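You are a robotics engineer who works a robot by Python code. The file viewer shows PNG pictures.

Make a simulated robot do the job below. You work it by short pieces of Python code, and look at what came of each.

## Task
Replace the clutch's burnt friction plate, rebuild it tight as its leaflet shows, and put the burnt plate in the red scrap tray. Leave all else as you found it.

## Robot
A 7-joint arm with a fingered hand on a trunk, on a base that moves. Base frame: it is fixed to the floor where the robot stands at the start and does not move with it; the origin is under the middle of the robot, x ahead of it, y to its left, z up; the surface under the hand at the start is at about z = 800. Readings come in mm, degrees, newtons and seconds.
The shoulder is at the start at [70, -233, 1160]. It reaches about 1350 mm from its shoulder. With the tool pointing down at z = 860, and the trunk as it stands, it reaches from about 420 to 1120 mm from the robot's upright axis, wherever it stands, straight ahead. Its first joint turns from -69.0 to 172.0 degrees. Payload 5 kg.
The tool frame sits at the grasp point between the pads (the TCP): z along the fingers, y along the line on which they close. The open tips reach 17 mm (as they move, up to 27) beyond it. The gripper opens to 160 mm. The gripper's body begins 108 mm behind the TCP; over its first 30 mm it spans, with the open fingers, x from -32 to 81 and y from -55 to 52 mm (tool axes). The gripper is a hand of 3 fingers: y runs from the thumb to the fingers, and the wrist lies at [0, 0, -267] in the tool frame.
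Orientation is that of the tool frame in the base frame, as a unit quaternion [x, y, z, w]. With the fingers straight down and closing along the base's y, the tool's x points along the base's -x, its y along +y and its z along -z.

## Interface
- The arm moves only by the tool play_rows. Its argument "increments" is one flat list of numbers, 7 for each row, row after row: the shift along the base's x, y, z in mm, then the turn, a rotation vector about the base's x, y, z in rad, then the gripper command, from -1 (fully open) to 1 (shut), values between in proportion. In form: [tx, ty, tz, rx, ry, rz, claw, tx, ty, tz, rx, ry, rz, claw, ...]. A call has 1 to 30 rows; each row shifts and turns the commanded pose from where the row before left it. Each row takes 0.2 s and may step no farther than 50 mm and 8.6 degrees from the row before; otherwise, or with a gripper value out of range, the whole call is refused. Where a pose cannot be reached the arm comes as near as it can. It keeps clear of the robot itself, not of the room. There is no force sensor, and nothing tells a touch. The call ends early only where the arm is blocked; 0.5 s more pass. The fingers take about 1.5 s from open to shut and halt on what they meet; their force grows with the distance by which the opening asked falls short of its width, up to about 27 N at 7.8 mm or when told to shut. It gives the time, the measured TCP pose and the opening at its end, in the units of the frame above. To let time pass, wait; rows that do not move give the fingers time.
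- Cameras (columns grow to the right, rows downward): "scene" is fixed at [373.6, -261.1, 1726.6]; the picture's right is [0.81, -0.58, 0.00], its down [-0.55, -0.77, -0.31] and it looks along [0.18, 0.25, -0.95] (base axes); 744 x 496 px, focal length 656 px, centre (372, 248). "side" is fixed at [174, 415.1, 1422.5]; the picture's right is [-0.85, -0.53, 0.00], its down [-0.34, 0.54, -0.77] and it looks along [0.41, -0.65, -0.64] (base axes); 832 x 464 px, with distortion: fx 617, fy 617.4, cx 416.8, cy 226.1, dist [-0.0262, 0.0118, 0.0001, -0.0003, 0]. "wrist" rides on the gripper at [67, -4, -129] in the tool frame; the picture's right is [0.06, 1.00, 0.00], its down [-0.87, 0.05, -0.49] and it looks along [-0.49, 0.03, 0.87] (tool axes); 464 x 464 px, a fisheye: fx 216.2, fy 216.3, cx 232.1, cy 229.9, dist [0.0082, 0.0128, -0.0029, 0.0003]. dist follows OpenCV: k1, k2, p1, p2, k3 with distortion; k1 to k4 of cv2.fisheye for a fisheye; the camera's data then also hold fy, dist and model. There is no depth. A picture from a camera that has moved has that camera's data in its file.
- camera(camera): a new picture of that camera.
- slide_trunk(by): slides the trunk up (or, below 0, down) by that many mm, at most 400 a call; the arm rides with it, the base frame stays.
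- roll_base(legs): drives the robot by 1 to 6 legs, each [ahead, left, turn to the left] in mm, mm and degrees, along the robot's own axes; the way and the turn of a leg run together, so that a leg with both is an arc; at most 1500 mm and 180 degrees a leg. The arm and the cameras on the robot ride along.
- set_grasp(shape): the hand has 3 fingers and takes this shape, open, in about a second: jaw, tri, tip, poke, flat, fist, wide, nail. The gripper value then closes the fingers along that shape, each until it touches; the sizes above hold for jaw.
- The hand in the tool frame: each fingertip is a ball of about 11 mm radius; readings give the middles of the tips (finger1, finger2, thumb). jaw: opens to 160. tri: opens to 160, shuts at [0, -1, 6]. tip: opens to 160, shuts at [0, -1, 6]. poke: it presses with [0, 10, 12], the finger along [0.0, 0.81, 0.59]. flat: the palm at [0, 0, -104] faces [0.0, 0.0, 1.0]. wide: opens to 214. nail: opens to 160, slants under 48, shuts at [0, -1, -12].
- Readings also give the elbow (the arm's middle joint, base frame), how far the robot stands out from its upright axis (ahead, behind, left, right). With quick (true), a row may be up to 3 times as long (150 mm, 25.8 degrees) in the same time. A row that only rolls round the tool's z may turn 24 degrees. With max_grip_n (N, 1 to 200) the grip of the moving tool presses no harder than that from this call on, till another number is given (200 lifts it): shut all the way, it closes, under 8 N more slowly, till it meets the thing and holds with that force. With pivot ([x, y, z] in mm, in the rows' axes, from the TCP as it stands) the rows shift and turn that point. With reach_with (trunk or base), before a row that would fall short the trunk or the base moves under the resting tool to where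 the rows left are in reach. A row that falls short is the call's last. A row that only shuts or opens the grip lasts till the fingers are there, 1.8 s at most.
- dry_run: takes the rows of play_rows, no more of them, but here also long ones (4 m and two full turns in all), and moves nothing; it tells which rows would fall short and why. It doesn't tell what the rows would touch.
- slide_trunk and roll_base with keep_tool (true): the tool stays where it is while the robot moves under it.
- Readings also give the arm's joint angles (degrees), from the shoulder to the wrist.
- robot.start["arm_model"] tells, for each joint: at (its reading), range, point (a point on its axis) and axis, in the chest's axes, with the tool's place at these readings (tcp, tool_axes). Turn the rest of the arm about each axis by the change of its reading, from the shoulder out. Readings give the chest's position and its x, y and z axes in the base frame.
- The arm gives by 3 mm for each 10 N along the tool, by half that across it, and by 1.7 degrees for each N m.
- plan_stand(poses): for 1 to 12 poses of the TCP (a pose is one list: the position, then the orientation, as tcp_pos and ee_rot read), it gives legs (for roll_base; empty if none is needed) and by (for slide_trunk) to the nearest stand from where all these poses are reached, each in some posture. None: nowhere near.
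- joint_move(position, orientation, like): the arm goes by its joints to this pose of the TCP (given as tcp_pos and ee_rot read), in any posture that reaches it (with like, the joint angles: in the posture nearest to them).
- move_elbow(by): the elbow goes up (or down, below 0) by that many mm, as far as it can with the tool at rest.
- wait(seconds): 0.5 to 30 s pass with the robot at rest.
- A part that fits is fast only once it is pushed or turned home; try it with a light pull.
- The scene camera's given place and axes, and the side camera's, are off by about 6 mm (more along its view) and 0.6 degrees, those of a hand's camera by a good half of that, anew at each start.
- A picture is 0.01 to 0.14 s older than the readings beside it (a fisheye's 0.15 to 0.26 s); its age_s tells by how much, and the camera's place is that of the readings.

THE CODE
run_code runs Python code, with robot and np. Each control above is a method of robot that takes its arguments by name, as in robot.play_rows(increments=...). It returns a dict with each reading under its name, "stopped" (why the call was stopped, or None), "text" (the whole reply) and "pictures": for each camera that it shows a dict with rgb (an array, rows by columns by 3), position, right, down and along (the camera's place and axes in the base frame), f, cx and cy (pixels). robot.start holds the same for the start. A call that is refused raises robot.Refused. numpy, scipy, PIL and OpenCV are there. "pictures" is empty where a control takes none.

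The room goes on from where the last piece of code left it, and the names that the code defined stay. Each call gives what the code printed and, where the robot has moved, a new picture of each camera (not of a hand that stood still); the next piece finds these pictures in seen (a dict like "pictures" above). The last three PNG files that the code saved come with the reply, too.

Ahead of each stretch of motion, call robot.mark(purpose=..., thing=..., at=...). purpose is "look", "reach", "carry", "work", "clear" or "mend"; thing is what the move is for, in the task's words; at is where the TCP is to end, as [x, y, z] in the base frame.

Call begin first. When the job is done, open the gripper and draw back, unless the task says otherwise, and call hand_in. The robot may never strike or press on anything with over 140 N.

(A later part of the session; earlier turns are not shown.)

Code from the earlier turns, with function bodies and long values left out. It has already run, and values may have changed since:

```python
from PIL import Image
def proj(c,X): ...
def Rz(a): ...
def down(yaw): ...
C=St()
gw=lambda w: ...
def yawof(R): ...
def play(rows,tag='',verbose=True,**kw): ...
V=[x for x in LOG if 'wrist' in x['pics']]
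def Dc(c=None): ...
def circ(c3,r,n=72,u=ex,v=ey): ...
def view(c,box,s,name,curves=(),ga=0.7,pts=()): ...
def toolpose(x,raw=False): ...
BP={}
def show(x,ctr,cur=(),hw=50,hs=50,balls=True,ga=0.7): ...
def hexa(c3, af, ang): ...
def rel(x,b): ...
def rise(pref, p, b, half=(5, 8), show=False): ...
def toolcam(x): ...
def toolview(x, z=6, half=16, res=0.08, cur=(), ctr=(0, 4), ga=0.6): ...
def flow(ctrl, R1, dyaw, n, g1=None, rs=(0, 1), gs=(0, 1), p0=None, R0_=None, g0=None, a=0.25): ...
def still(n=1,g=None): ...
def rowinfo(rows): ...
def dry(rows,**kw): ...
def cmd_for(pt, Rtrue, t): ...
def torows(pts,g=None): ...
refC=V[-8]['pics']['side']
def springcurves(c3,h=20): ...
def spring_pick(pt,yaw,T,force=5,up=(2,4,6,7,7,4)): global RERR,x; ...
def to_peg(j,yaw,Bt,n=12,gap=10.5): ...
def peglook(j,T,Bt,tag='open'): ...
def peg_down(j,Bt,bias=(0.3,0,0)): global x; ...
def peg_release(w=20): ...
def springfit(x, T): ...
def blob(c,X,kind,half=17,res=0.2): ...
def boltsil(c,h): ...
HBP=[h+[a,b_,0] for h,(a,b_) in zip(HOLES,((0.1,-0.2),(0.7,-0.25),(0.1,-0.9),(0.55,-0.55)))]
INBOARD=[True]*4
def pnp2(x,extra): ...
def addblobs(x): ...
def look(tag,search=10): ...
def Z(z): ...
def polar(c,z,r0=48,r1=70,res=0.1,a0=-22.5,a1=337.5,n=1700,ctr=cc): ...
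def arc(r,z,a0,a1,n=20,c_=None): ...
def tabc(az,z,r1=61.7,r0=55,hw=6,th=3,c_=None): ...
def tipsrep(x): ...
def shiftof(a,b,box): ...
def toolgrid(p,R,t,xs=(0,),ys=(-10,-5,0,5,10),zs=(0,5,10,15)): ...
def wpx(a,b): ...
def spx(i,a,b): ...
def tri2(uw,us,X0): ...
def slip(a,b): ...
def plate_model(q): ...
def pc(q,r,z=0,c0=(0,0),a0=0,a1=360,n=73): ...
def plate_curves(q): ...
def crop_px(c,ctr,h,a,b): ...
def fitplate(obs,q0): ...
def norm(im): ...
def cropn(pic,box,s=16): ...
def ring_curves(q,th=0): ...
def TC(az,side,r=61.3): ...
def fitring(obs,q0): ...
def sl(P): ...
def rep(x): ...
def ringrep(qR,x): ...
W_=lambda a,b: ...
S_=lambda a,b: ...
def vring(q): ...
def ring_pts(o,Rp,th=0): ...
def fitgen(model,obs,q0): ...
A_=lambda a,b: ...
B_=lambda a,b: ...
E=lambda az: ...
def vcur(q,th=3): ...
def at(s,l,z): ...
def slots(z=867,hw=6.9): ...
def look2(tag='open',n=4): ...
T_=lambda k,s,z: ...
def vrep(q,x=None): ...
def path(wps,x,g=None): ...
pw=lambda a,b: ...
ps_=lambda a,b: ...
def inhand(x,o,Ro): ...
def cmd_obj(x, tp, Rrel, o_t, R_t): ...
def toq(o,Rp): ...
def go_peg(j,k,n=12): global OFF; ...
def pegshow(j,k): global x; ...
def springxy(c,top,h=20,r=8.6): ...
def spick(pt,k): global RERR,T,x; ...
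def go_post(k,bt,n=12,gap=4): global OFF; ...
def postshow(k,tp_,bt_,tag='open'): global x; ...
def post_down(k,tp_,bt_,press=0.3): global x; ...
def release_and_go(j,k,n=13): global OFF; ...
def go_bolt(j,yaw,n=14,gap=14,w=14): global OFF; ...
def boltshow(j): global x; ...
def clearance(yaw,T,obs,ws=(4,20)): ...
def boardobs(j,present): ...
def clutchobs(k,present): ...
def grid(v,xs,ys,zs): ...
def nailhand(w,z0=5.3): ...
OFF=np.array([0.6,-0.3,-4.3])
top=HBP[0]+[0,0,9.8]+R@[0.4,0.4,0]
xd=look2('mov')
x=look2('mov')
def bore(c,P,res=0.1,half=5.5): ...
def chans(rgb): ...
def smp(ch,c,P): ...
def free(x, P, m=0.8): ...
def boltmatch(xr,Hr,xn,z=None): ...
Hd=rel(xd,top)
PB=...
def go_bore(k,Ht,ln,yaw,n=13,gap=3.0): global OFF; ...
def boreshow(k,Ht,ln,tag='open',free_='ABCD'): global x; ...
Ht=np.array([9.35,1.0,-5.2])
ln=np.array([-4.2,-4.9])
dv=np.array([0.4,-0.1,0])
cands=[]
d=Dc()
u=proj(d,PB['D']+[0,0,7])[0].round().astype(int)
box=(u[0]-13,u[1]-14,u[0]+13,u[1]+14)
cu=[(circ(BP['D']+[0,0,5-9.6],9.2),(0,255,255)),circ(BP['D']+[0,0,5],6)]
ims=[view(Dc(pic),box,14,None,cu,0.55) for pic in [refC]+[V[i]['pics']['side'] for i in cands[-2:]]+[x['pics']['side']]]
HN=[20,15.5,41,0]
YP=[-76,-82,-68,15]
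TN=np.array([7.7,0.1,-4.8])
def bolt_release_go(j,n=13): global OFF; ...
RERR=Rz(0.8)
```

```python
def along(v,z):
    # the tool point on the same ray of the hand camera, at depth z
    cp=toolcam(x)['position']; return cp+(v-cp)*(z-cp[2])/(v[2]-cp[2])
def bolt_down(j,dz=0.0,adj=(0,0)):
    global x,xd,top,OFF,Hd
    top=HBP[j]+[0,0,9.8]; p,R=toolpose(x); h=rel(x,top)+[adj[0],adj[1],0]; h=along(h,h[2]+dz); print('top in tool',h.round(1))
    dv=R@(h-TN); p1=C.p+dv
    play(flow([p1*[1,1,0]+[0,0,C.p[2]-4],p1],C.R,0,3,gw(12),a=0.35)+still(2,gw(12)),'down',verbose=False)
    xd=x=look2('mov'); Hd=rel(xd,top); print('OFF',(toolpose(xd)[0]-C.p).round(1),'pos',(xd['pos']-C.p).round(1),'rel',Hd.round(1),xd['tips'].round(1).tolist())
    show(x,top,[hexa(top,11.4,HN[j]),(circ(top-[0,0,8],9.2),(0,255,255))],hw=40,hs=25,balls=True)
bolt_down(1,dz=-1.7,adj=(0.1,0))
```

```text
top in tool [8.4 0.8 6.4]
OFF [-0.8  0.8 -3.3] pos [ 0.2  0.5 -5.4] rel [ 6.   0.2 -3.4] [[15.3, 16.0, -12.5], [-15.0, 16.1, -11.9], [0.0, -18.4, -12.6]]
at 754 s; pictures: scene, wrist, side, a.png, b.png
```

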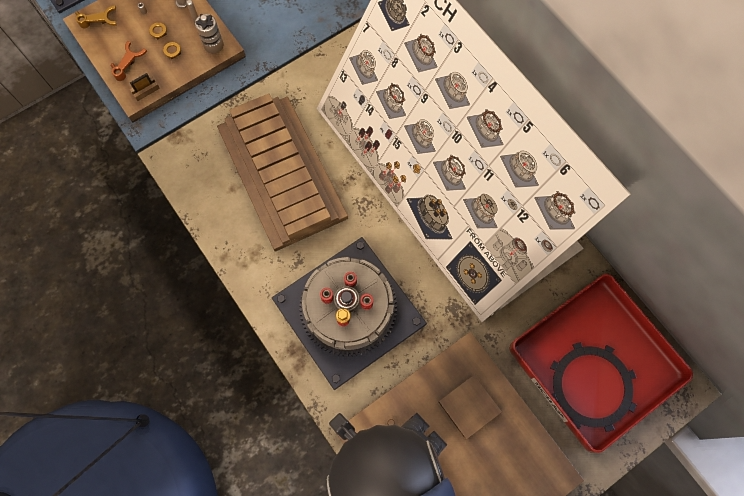

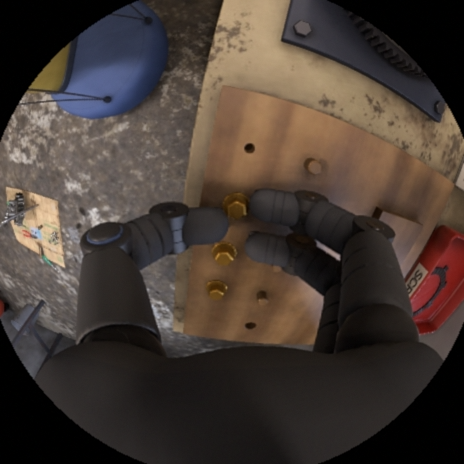

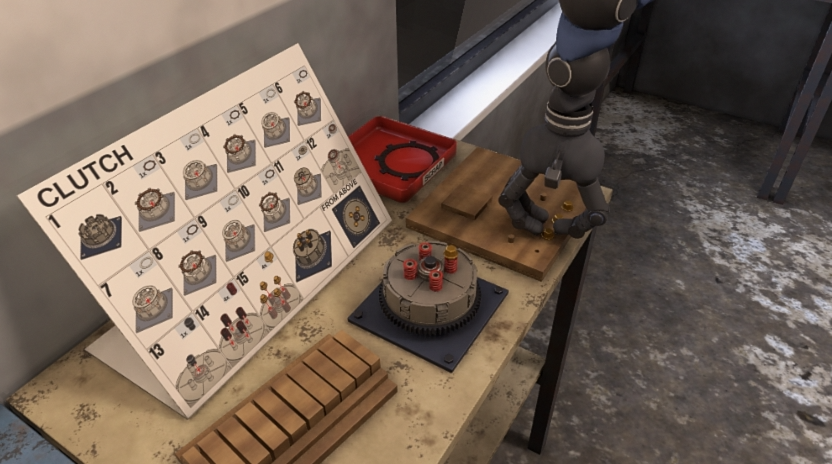

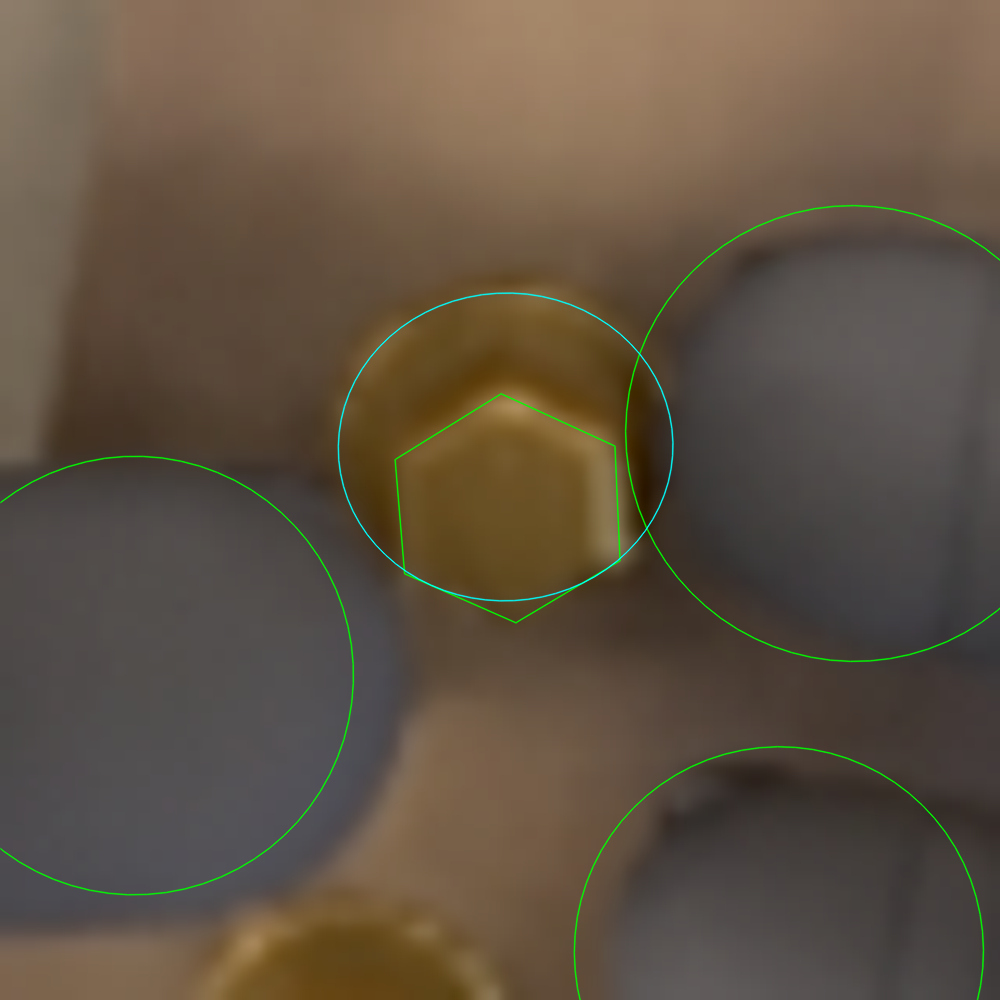

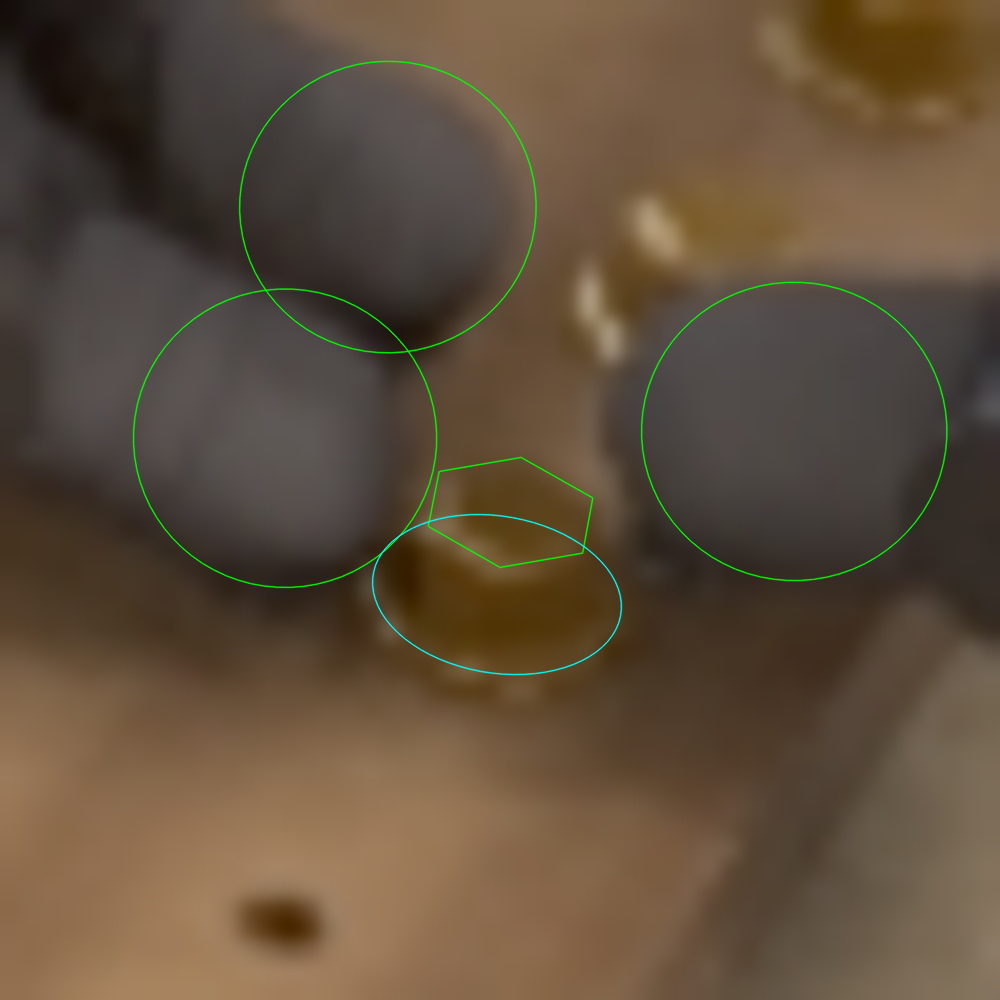

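```python
print(C.p,C.g,yawof(C.R),OFF,Hd,TN,top)
```

```text
[ 385.96 -282.28  829.25] 0.85 -82.8000000000001 [ 0.  0. -5.] [ 6.04  0.18 -3.38] [ 7.7  0.1 -4.8] [ 384.45 -275.45  829.3 ]
at 754 s; pictures: none, as the robot has not moved
```

```python
x=look2('mov'); print(rel(x,top).round(2), x['tips'].round(1).tolist())
show(x,top,[hexa(top,11.4,HN[1]),(circ(top-[0,0,8],9.2),(0,255,255))],hw=40,hs=25,balls=True)
```

```text
[ 6.03  0.2  -3.41] [[15.3, 16.0, -12.5], [-15.0, 16.1, -11.9], [0.0, -18.4, -12.6]]
at 754 s; pictures: a.png, b.png
```

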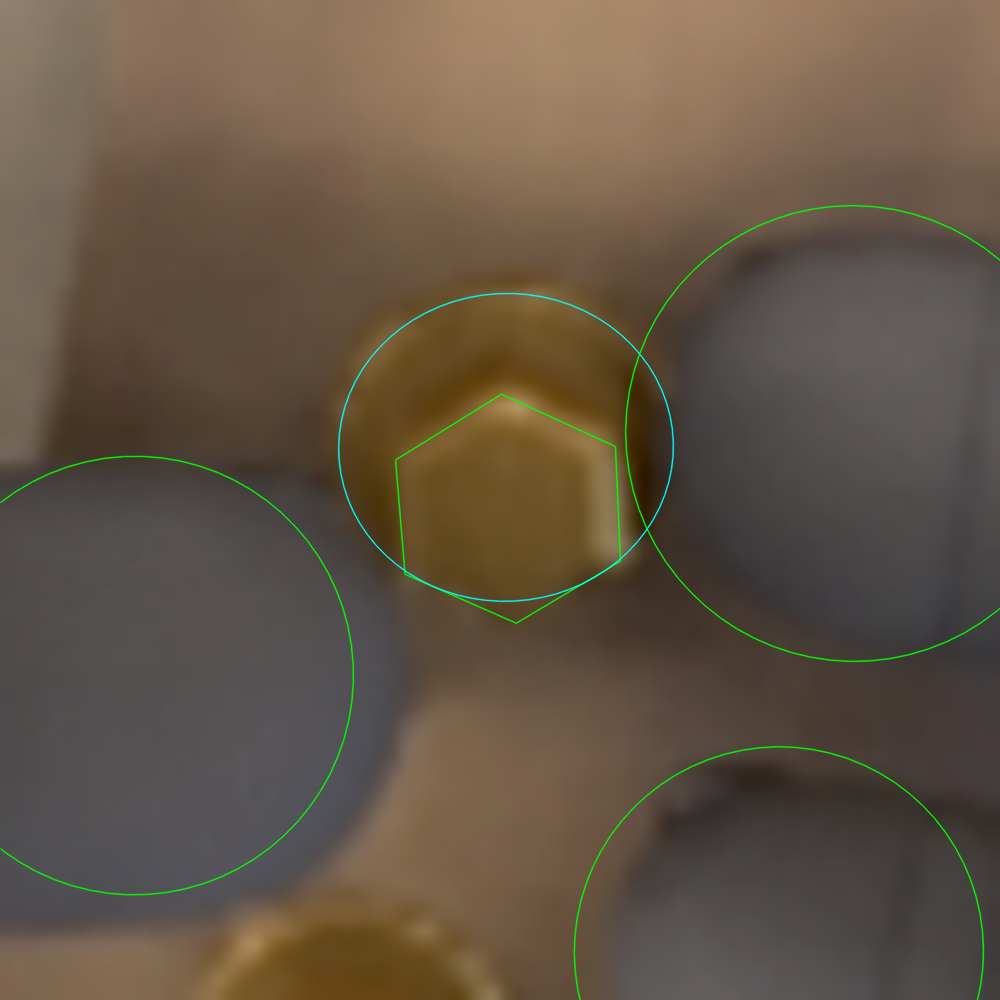

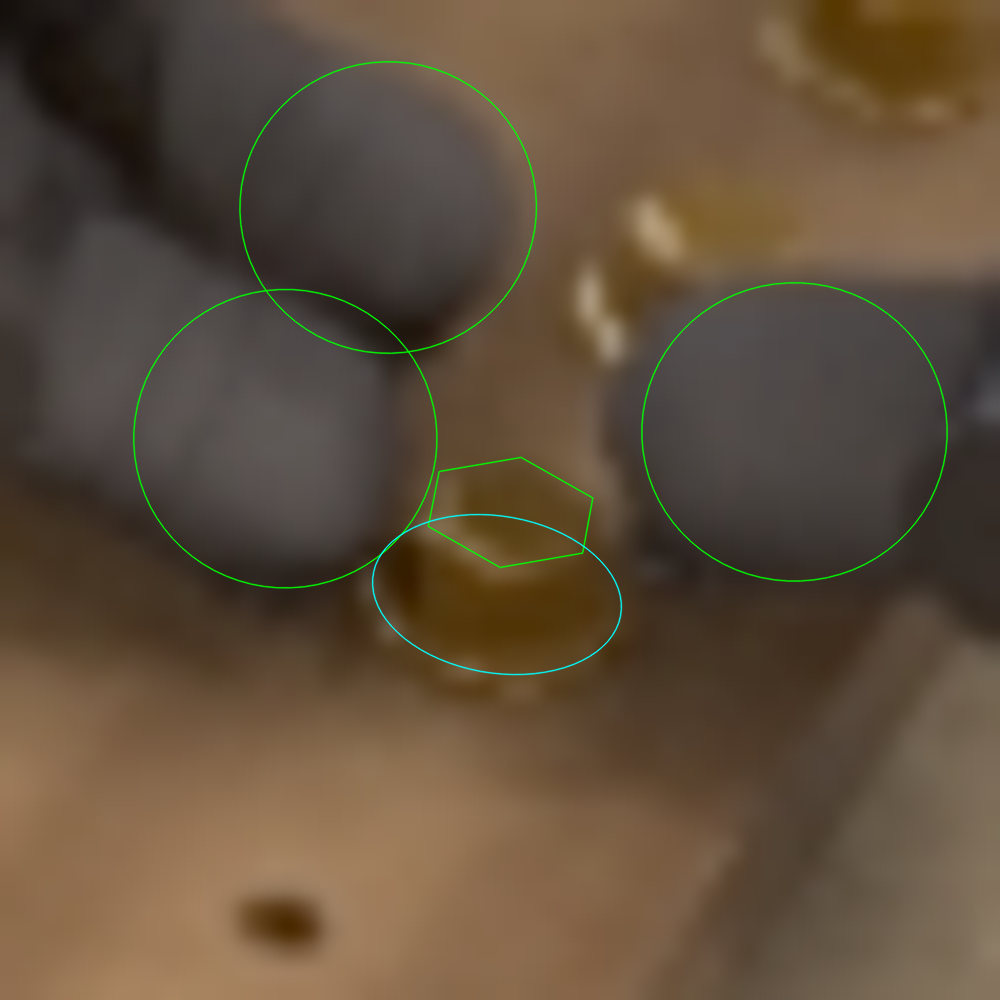

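```python
Hd=along(Hd,-4.8); print(Hd)
p,R=toolpose(x); dv=R@np.array([-0.9,0,0])
robot.mark(purpose='reach',thing='clutch bolt',at=list(map(float,C.p+OFF+dv)))
play([list(dv)+[0,0,0,gw(12)]]+still(4,gw(0.5)),'pinch',max_grip_n=5)
robot.mark(purpose='carry',thing='clutch bolt',at=list(map(float,C.p+OFF+[0,0,17])))
play([[0,0,d,0,0,0,C.g] for d in (1.5,2,2.5,2,3,3.5,2.5)]+still(2),'lift')
x=xh=look2('mov'); INBOARD[1]=False
Ht,ln=boltmatch(xd,Hd,x,z=-4.8)
p,R=toolpose(x); print(p.round(1),x['tips'].round(1).tolist())
Image.fromarray(np.hstack([toolview(xd,Hd[2],16,0.05,ctr=(8,0)),toolview(x,Ht[2],16,0.05,ctr=(8,0))])).save('a.png')
d=Dc(x['pics']['side']); u=proj(d,p+R@Ht-[0,0,10])[0].round().astype(int); view(d,(u[0]-25,u[1]-25,u[0]+25,u[1]+25),20,'b.png',[],0.7)
```

```text
[ 6.67  0.1  -4.8 ]
pinch t 756.1 pos [ 388.3 -283.1  823.9] err [ 2.21  0.07 -5.35] rerr [ 0.25 -0.07  0.83] yaw -82.0 w 2.0 
   tips [[15.3, 12.0, -10.7], [-15.5, 9.7, -12.6], [-0.2, -14.3, -12.9]] q [ 115.5   51.  -119.9  126.6  -73.     6.7  154.7]
lift t 758.0 pos [ 386.3 -283.   840.8] err [ 0.21  0.17 -5.45] rerr [ 0.17 -0.15  0.83] yaw -82.0 w 1.9 
   tips [[15.3, 12.0, -10.7], [-15.0, 7.2, -13.1], [-0.4, -13.6, -13.3]] q [ 117.6   51.  -120.   127.   -73.5    8.5  155. ]
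top [ 7.12  0.22 -4.8 ] flange shift [0.71 0.12] spin -15.0 lean [1.8 0. ] scores 0.79 0.96
[ 384.2 -283.   840.8] [[15.3, 12.0, -10.7], [-15.0, 7.2, -13.1], [-0.4, -13.6, -13.3]]
at 758 s; pictures: scene, wrist, side, a.png, b.png
```

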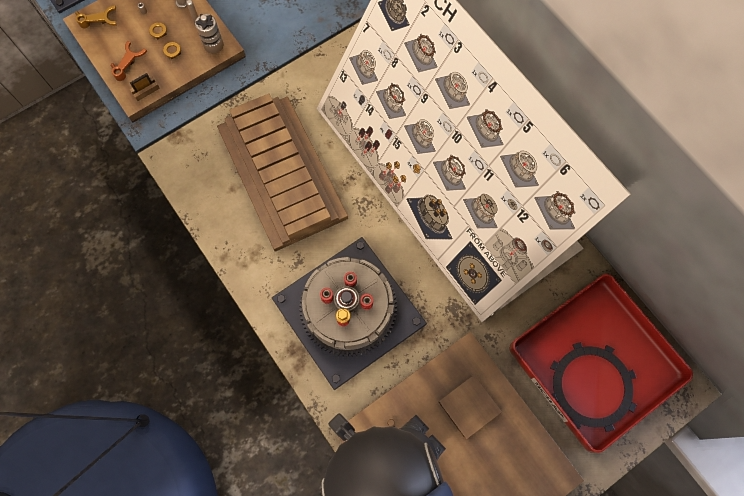

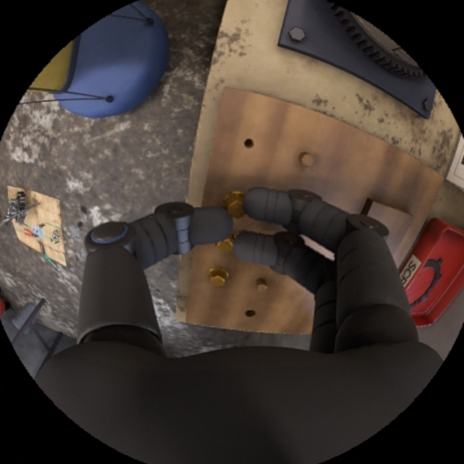

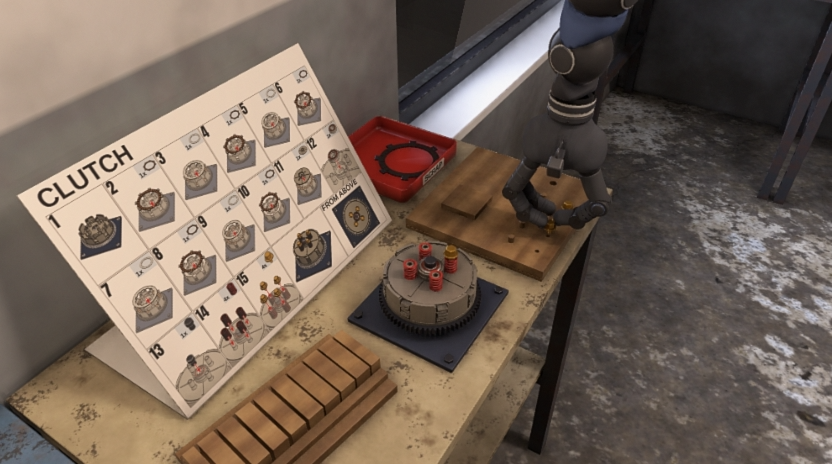

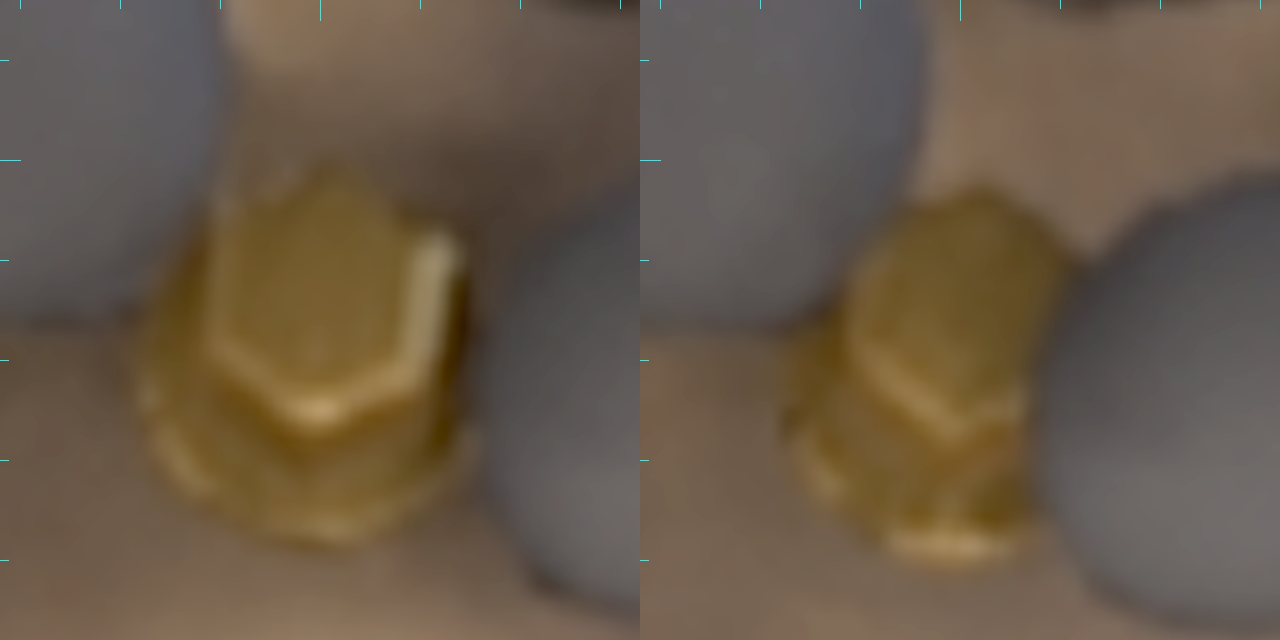

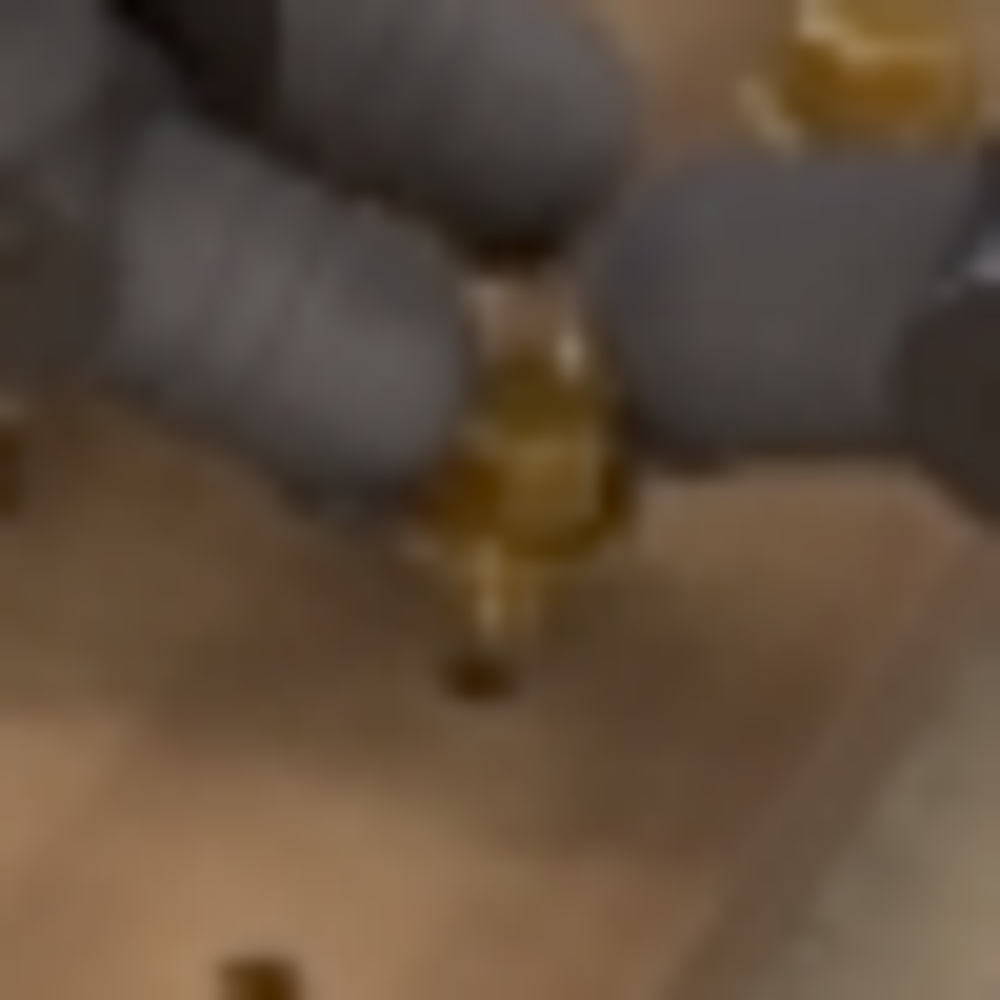

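```python
rows=go_bore('C',Ht,ln,-77,13)
print(dry(rows))
```

```text
15 rows, max step 29.8 mm, 0.6 deg
[[219.0, 830.0], [216.0, 839.0], [208.0, 853.0], [191.0, 869.0], [167.0, 884.0], [140.0, 895.0], [112.0, 903.0], [83.0, 908.0], [57.0, 910.0], [38.0, 908.0], [29.0, 901.0], [27.0, 893.0], [27.0, 890.0], [27.0, 890.0], [27.0, 890.0]]
every row is in reach
fingertips at the last pose, as now bent (base frame): [[499.0, -82.0, 915.0], [502.0, -112.0, 918.0], [477.0, -103.0, 918.0]]
{'stopped': None, 'text': 'every row is in reach\nfingertips at the last pose, as now bent (base frame): [[499.0, -82.0, 915.0], [502.0, -112.0, 918.0], [477.0, -103.0, 918.0]]', 'every row is in reach': '', 'fingertips at the last pose, as now bent (base frame)': [[499.0, -82.0, 915.0], [502.0, -112.0, 918.0], [477.0, -103.0, 918.0]], 'pictures': {}}
at 758 s; pictures: scene, wrist, side
```

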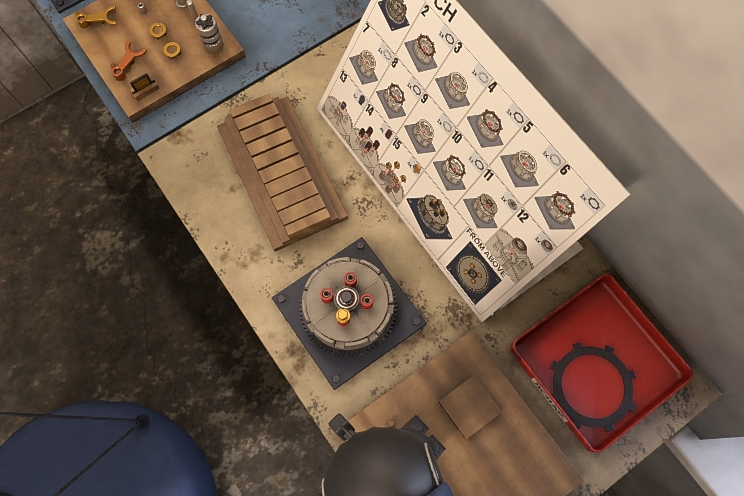

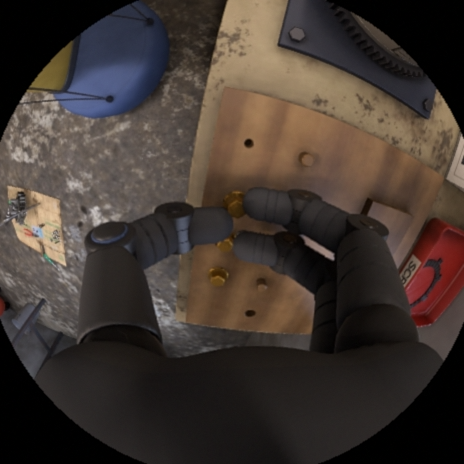

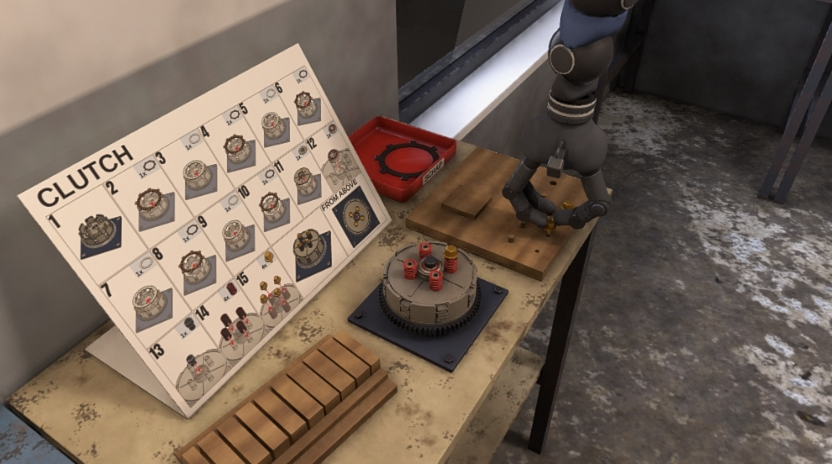

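```python
play(rows,'to C'); tip=boreshow('C',Ht,ln,'open','AB')
Ht2,ln2=boltmatch(xh,Ht,x)
```

```text
to C t 761.1 pos [ 490.4 -100.8  904.1] err [ 1.15 -0.23 -5.33] rerr [ 0.19 -0.13  0.63] yaw -77.2 w 1.9 
   tips [[15.3, 12.0, -10.7], [-15.0, 7.2, -13.1], [-0.4, -13.6, -13.3]] q [ 119.    27.5 -116.9  111.1  -70.7   18.3  157.9]
tcp [ 490.6 -101.2  904.7] OFF [ 1.3 -0.6 -4.7] pos [ 1.1 -0.2 -5.3] tip-bore [-0.32  0.36  2.52] axis [0.1 0.2] 27 {'A': [-0.07, 0.13], 'B': [-0.21, 0.06]}
top [ 6.7   0.29 -4.8 ] flange shift [0.37 0.63] spin 1.7 lean [5.5 3.8] scores 0.96 0.92
at 761 s; pictures: scene, wrist, side, b.png, a.png
```

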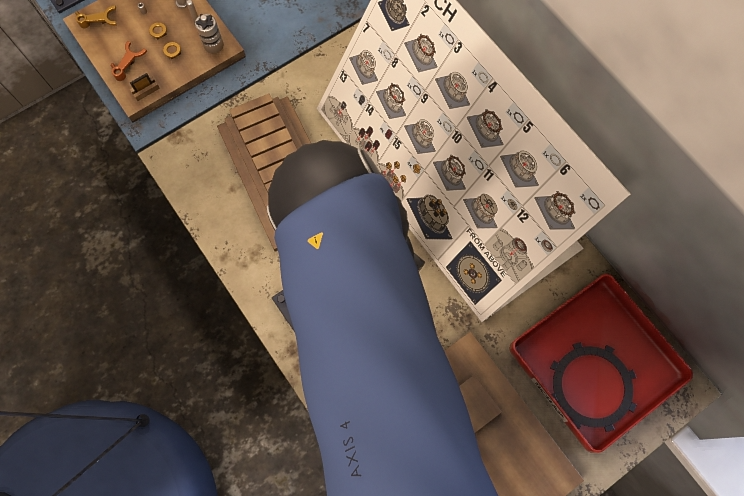

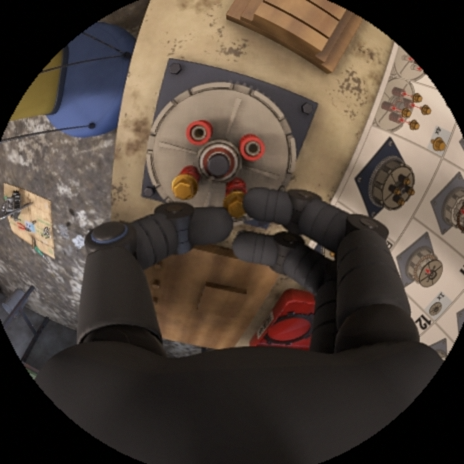

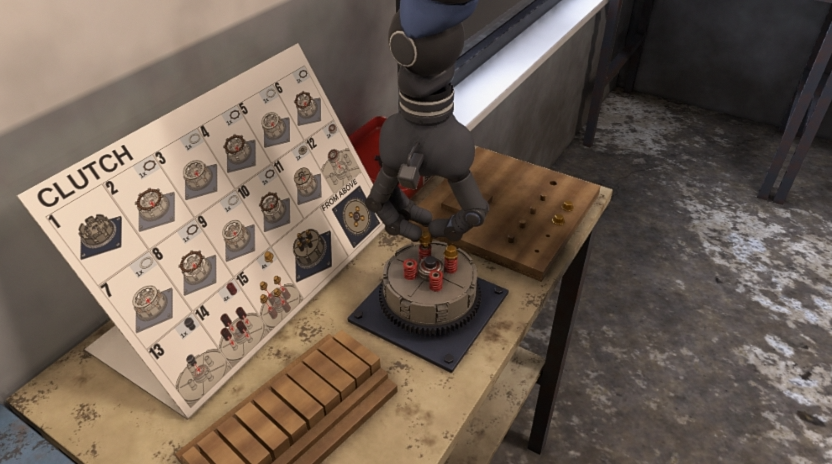

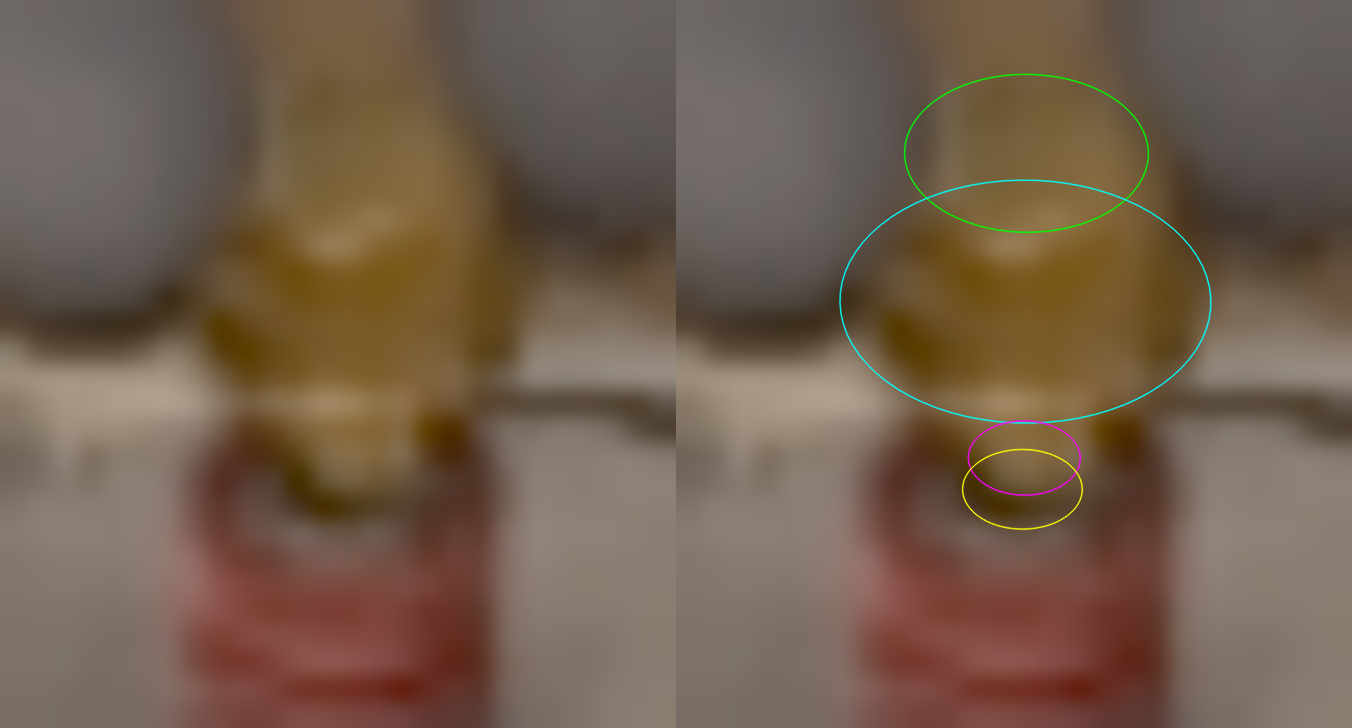

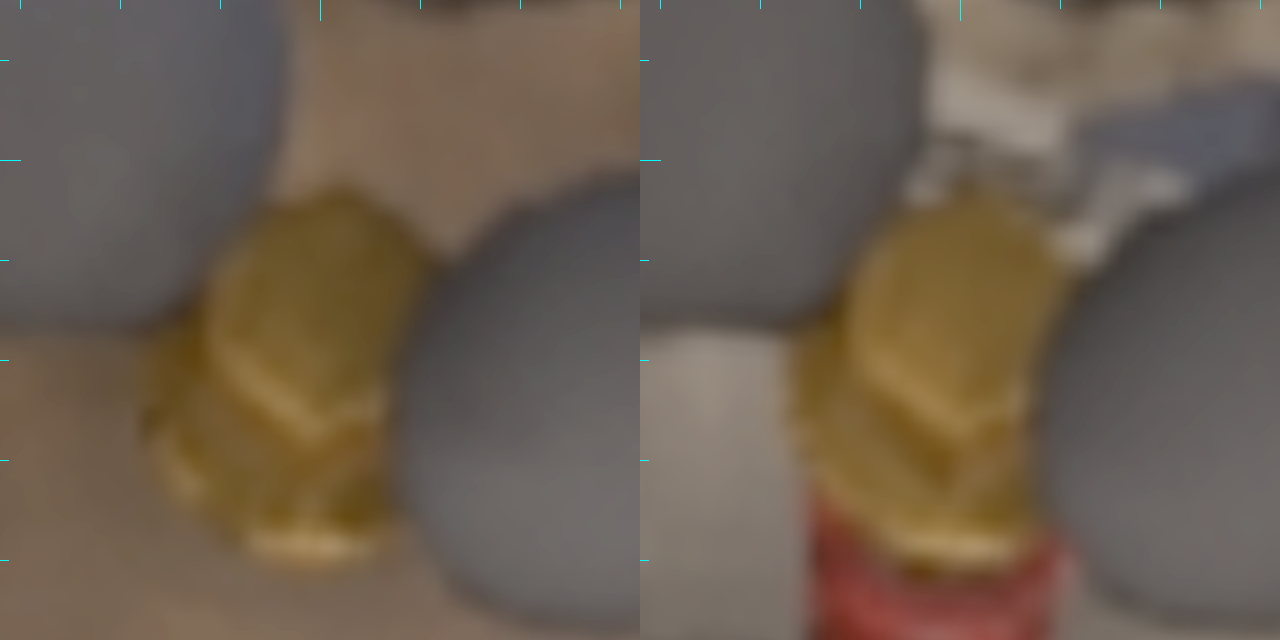

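```python
robot.mark(purpose='carry',thing='clutch bolt',at=[491.0,-101.6,897.6])
play([[0.45,-0.4,-0.8,0,0,0,C.g],[0,0,-1.3,0,0,0,C.g],[0,0,-1.4,0,0,0,C.g]]+still(2),'in'); tip=boreshow('C',Ht,ln,'open','AB')
```

```text
in t 762.5 pos [ 490.4 -101.4  900.9] err [ 0.7  -0.43 -5.03] rerr [ 0.21 -0.29  0.63] yaw -77.2 w 1.9 
   tips [[15.2, 12.8, -10.8], [-15.0, 7.2, -13.1], [-0.4, -13.6, -13.3]] q [ 118.8   27.5 -116.9  111.   -70.6   18.   157.9]
tcp [ 491.4 -100.9  901.5] OFF [ 1.7  0.1 -4.4] pos [ 0.7 -0.4 -5. ] tip-bore [ 0.55  0.66 -0.66] axis [0.1 0.3] 27 {'A': [-0.09, 0.07], 'B': [-0.02, 0.08]}
at 763 s; pictures: scene, wrist, side, b.png, a.png
```

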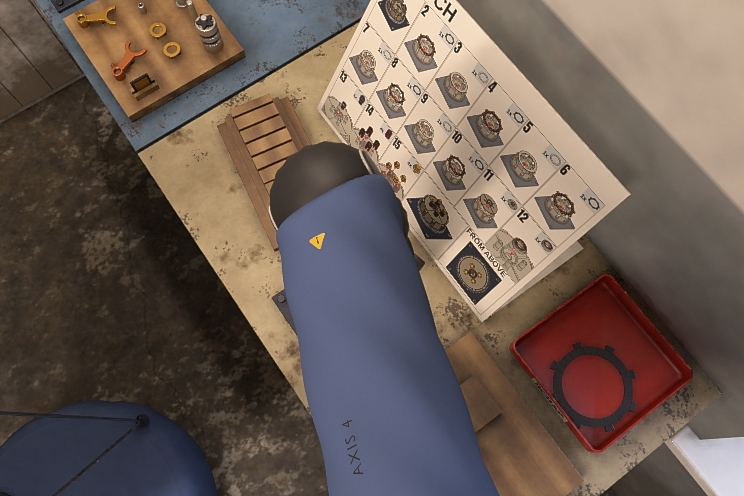

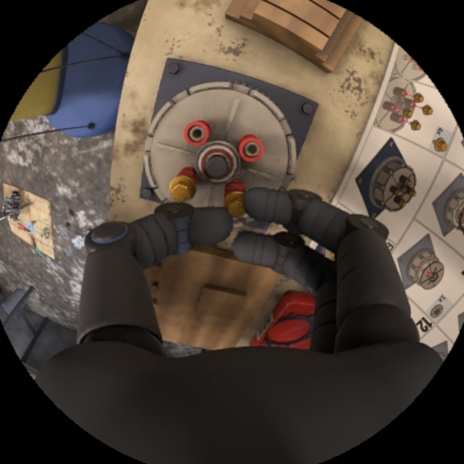

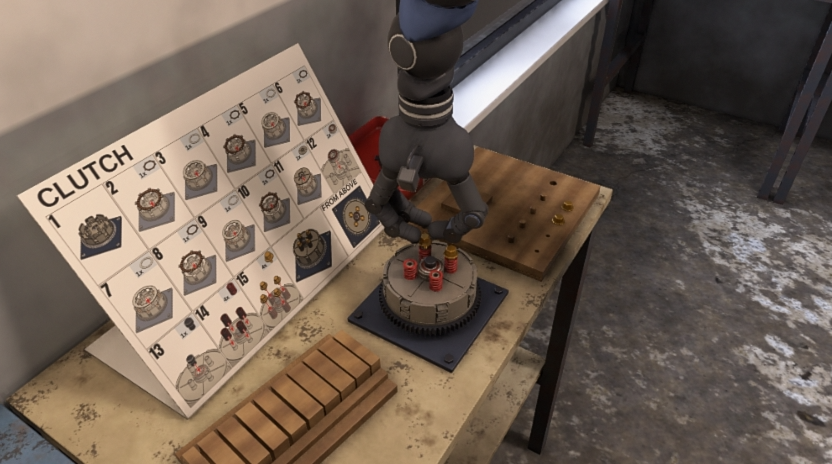

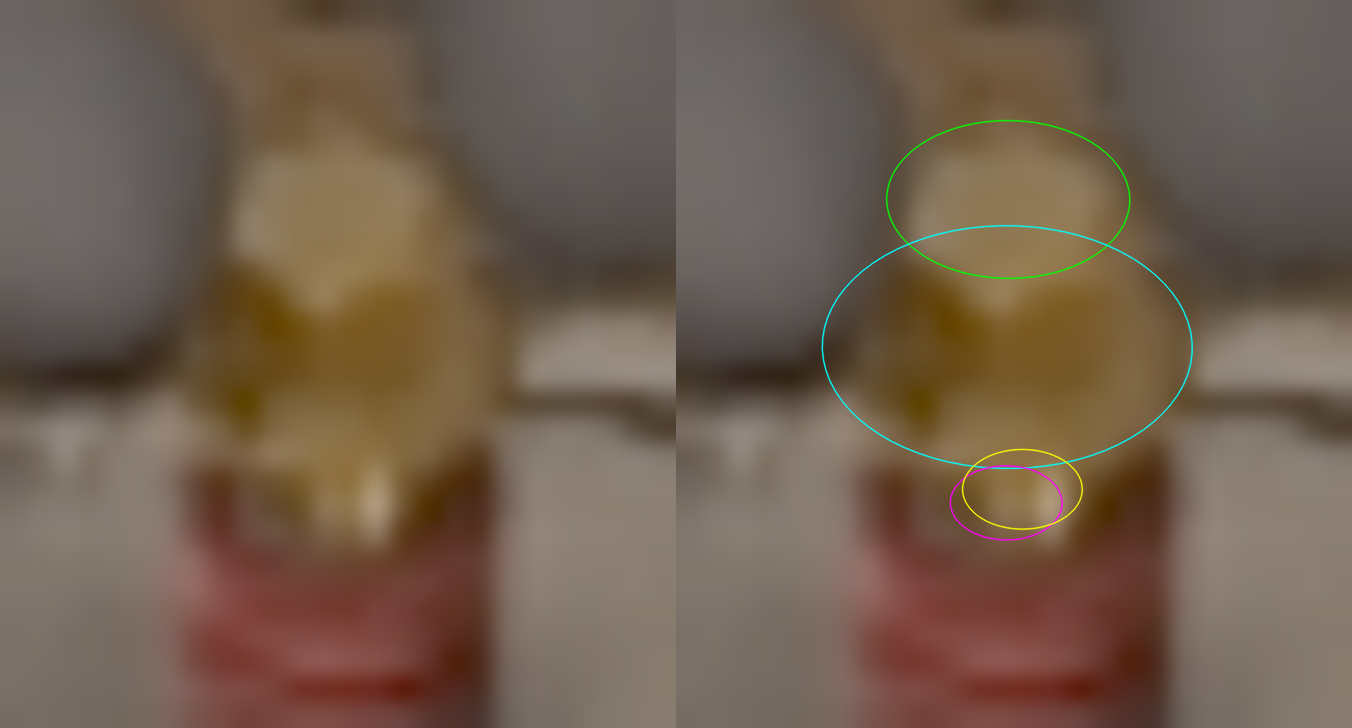

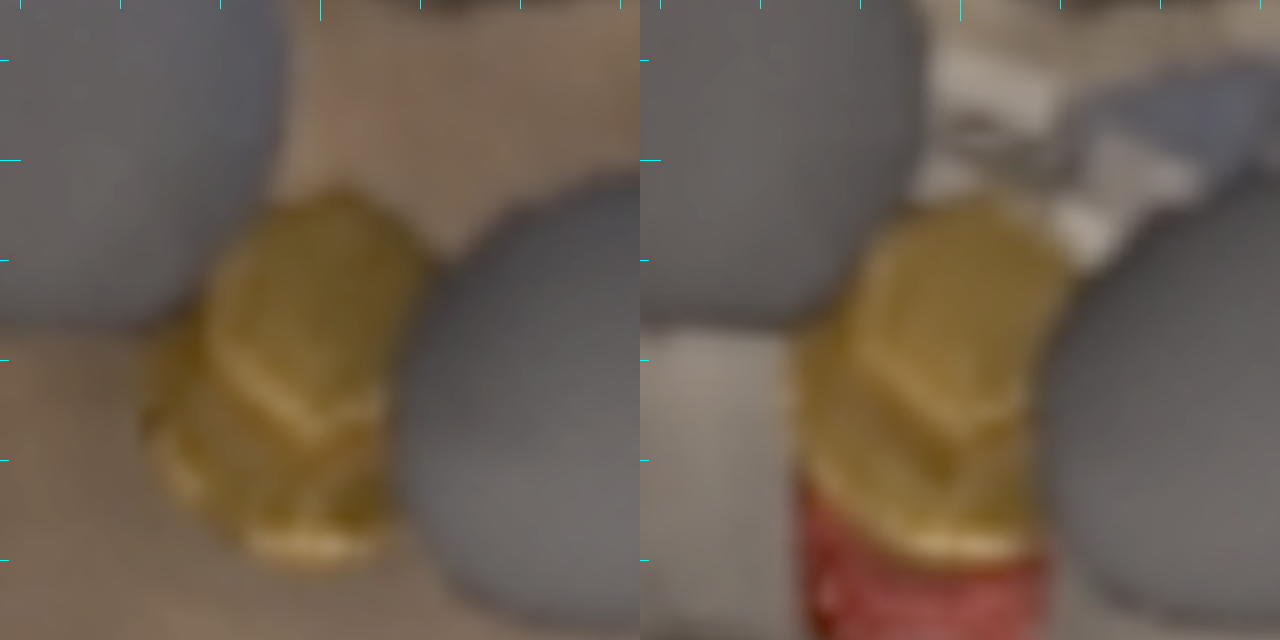

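```python
play([[-0.5,-0.9,0,0,0,0,C.g],[0,0,-0.6,0,0,0,C.g],[0,0,-1.0,0,0,0,C.g]]+still(2),'in'); tip=boreshow('C',Ht,ln,'open','AB')
```

```text
in t 763.6 pos [ 490.4 -101.9  899.6] err [ 1.2  -0.03 -4.73] rerr [ 0.21 -0.29  0.63] yaw -77.2 w 1.9 
   tips [[14.3, 11.9, -10.9], [-15.0, 7.2, -13.1], [-0.4, -13.6, -13.3]] q [ 118.6   27.6 -117.   111.1  -70.6   17.8  157.9]
tcp [ 491.1 -102.3  899.5] OFF [ 1.9 -0.4 -4.8] pos [ 1.2 -0.  -4.7] tip-bore [ 0.24 -0.76 -2.67] axis [0.1 0.3] 26 {'A': [-0.03, 0.15], 'B': [-0.13, 0.15]}
at 764 s; pictures: scene, wrist, side, b.png, a.png
```

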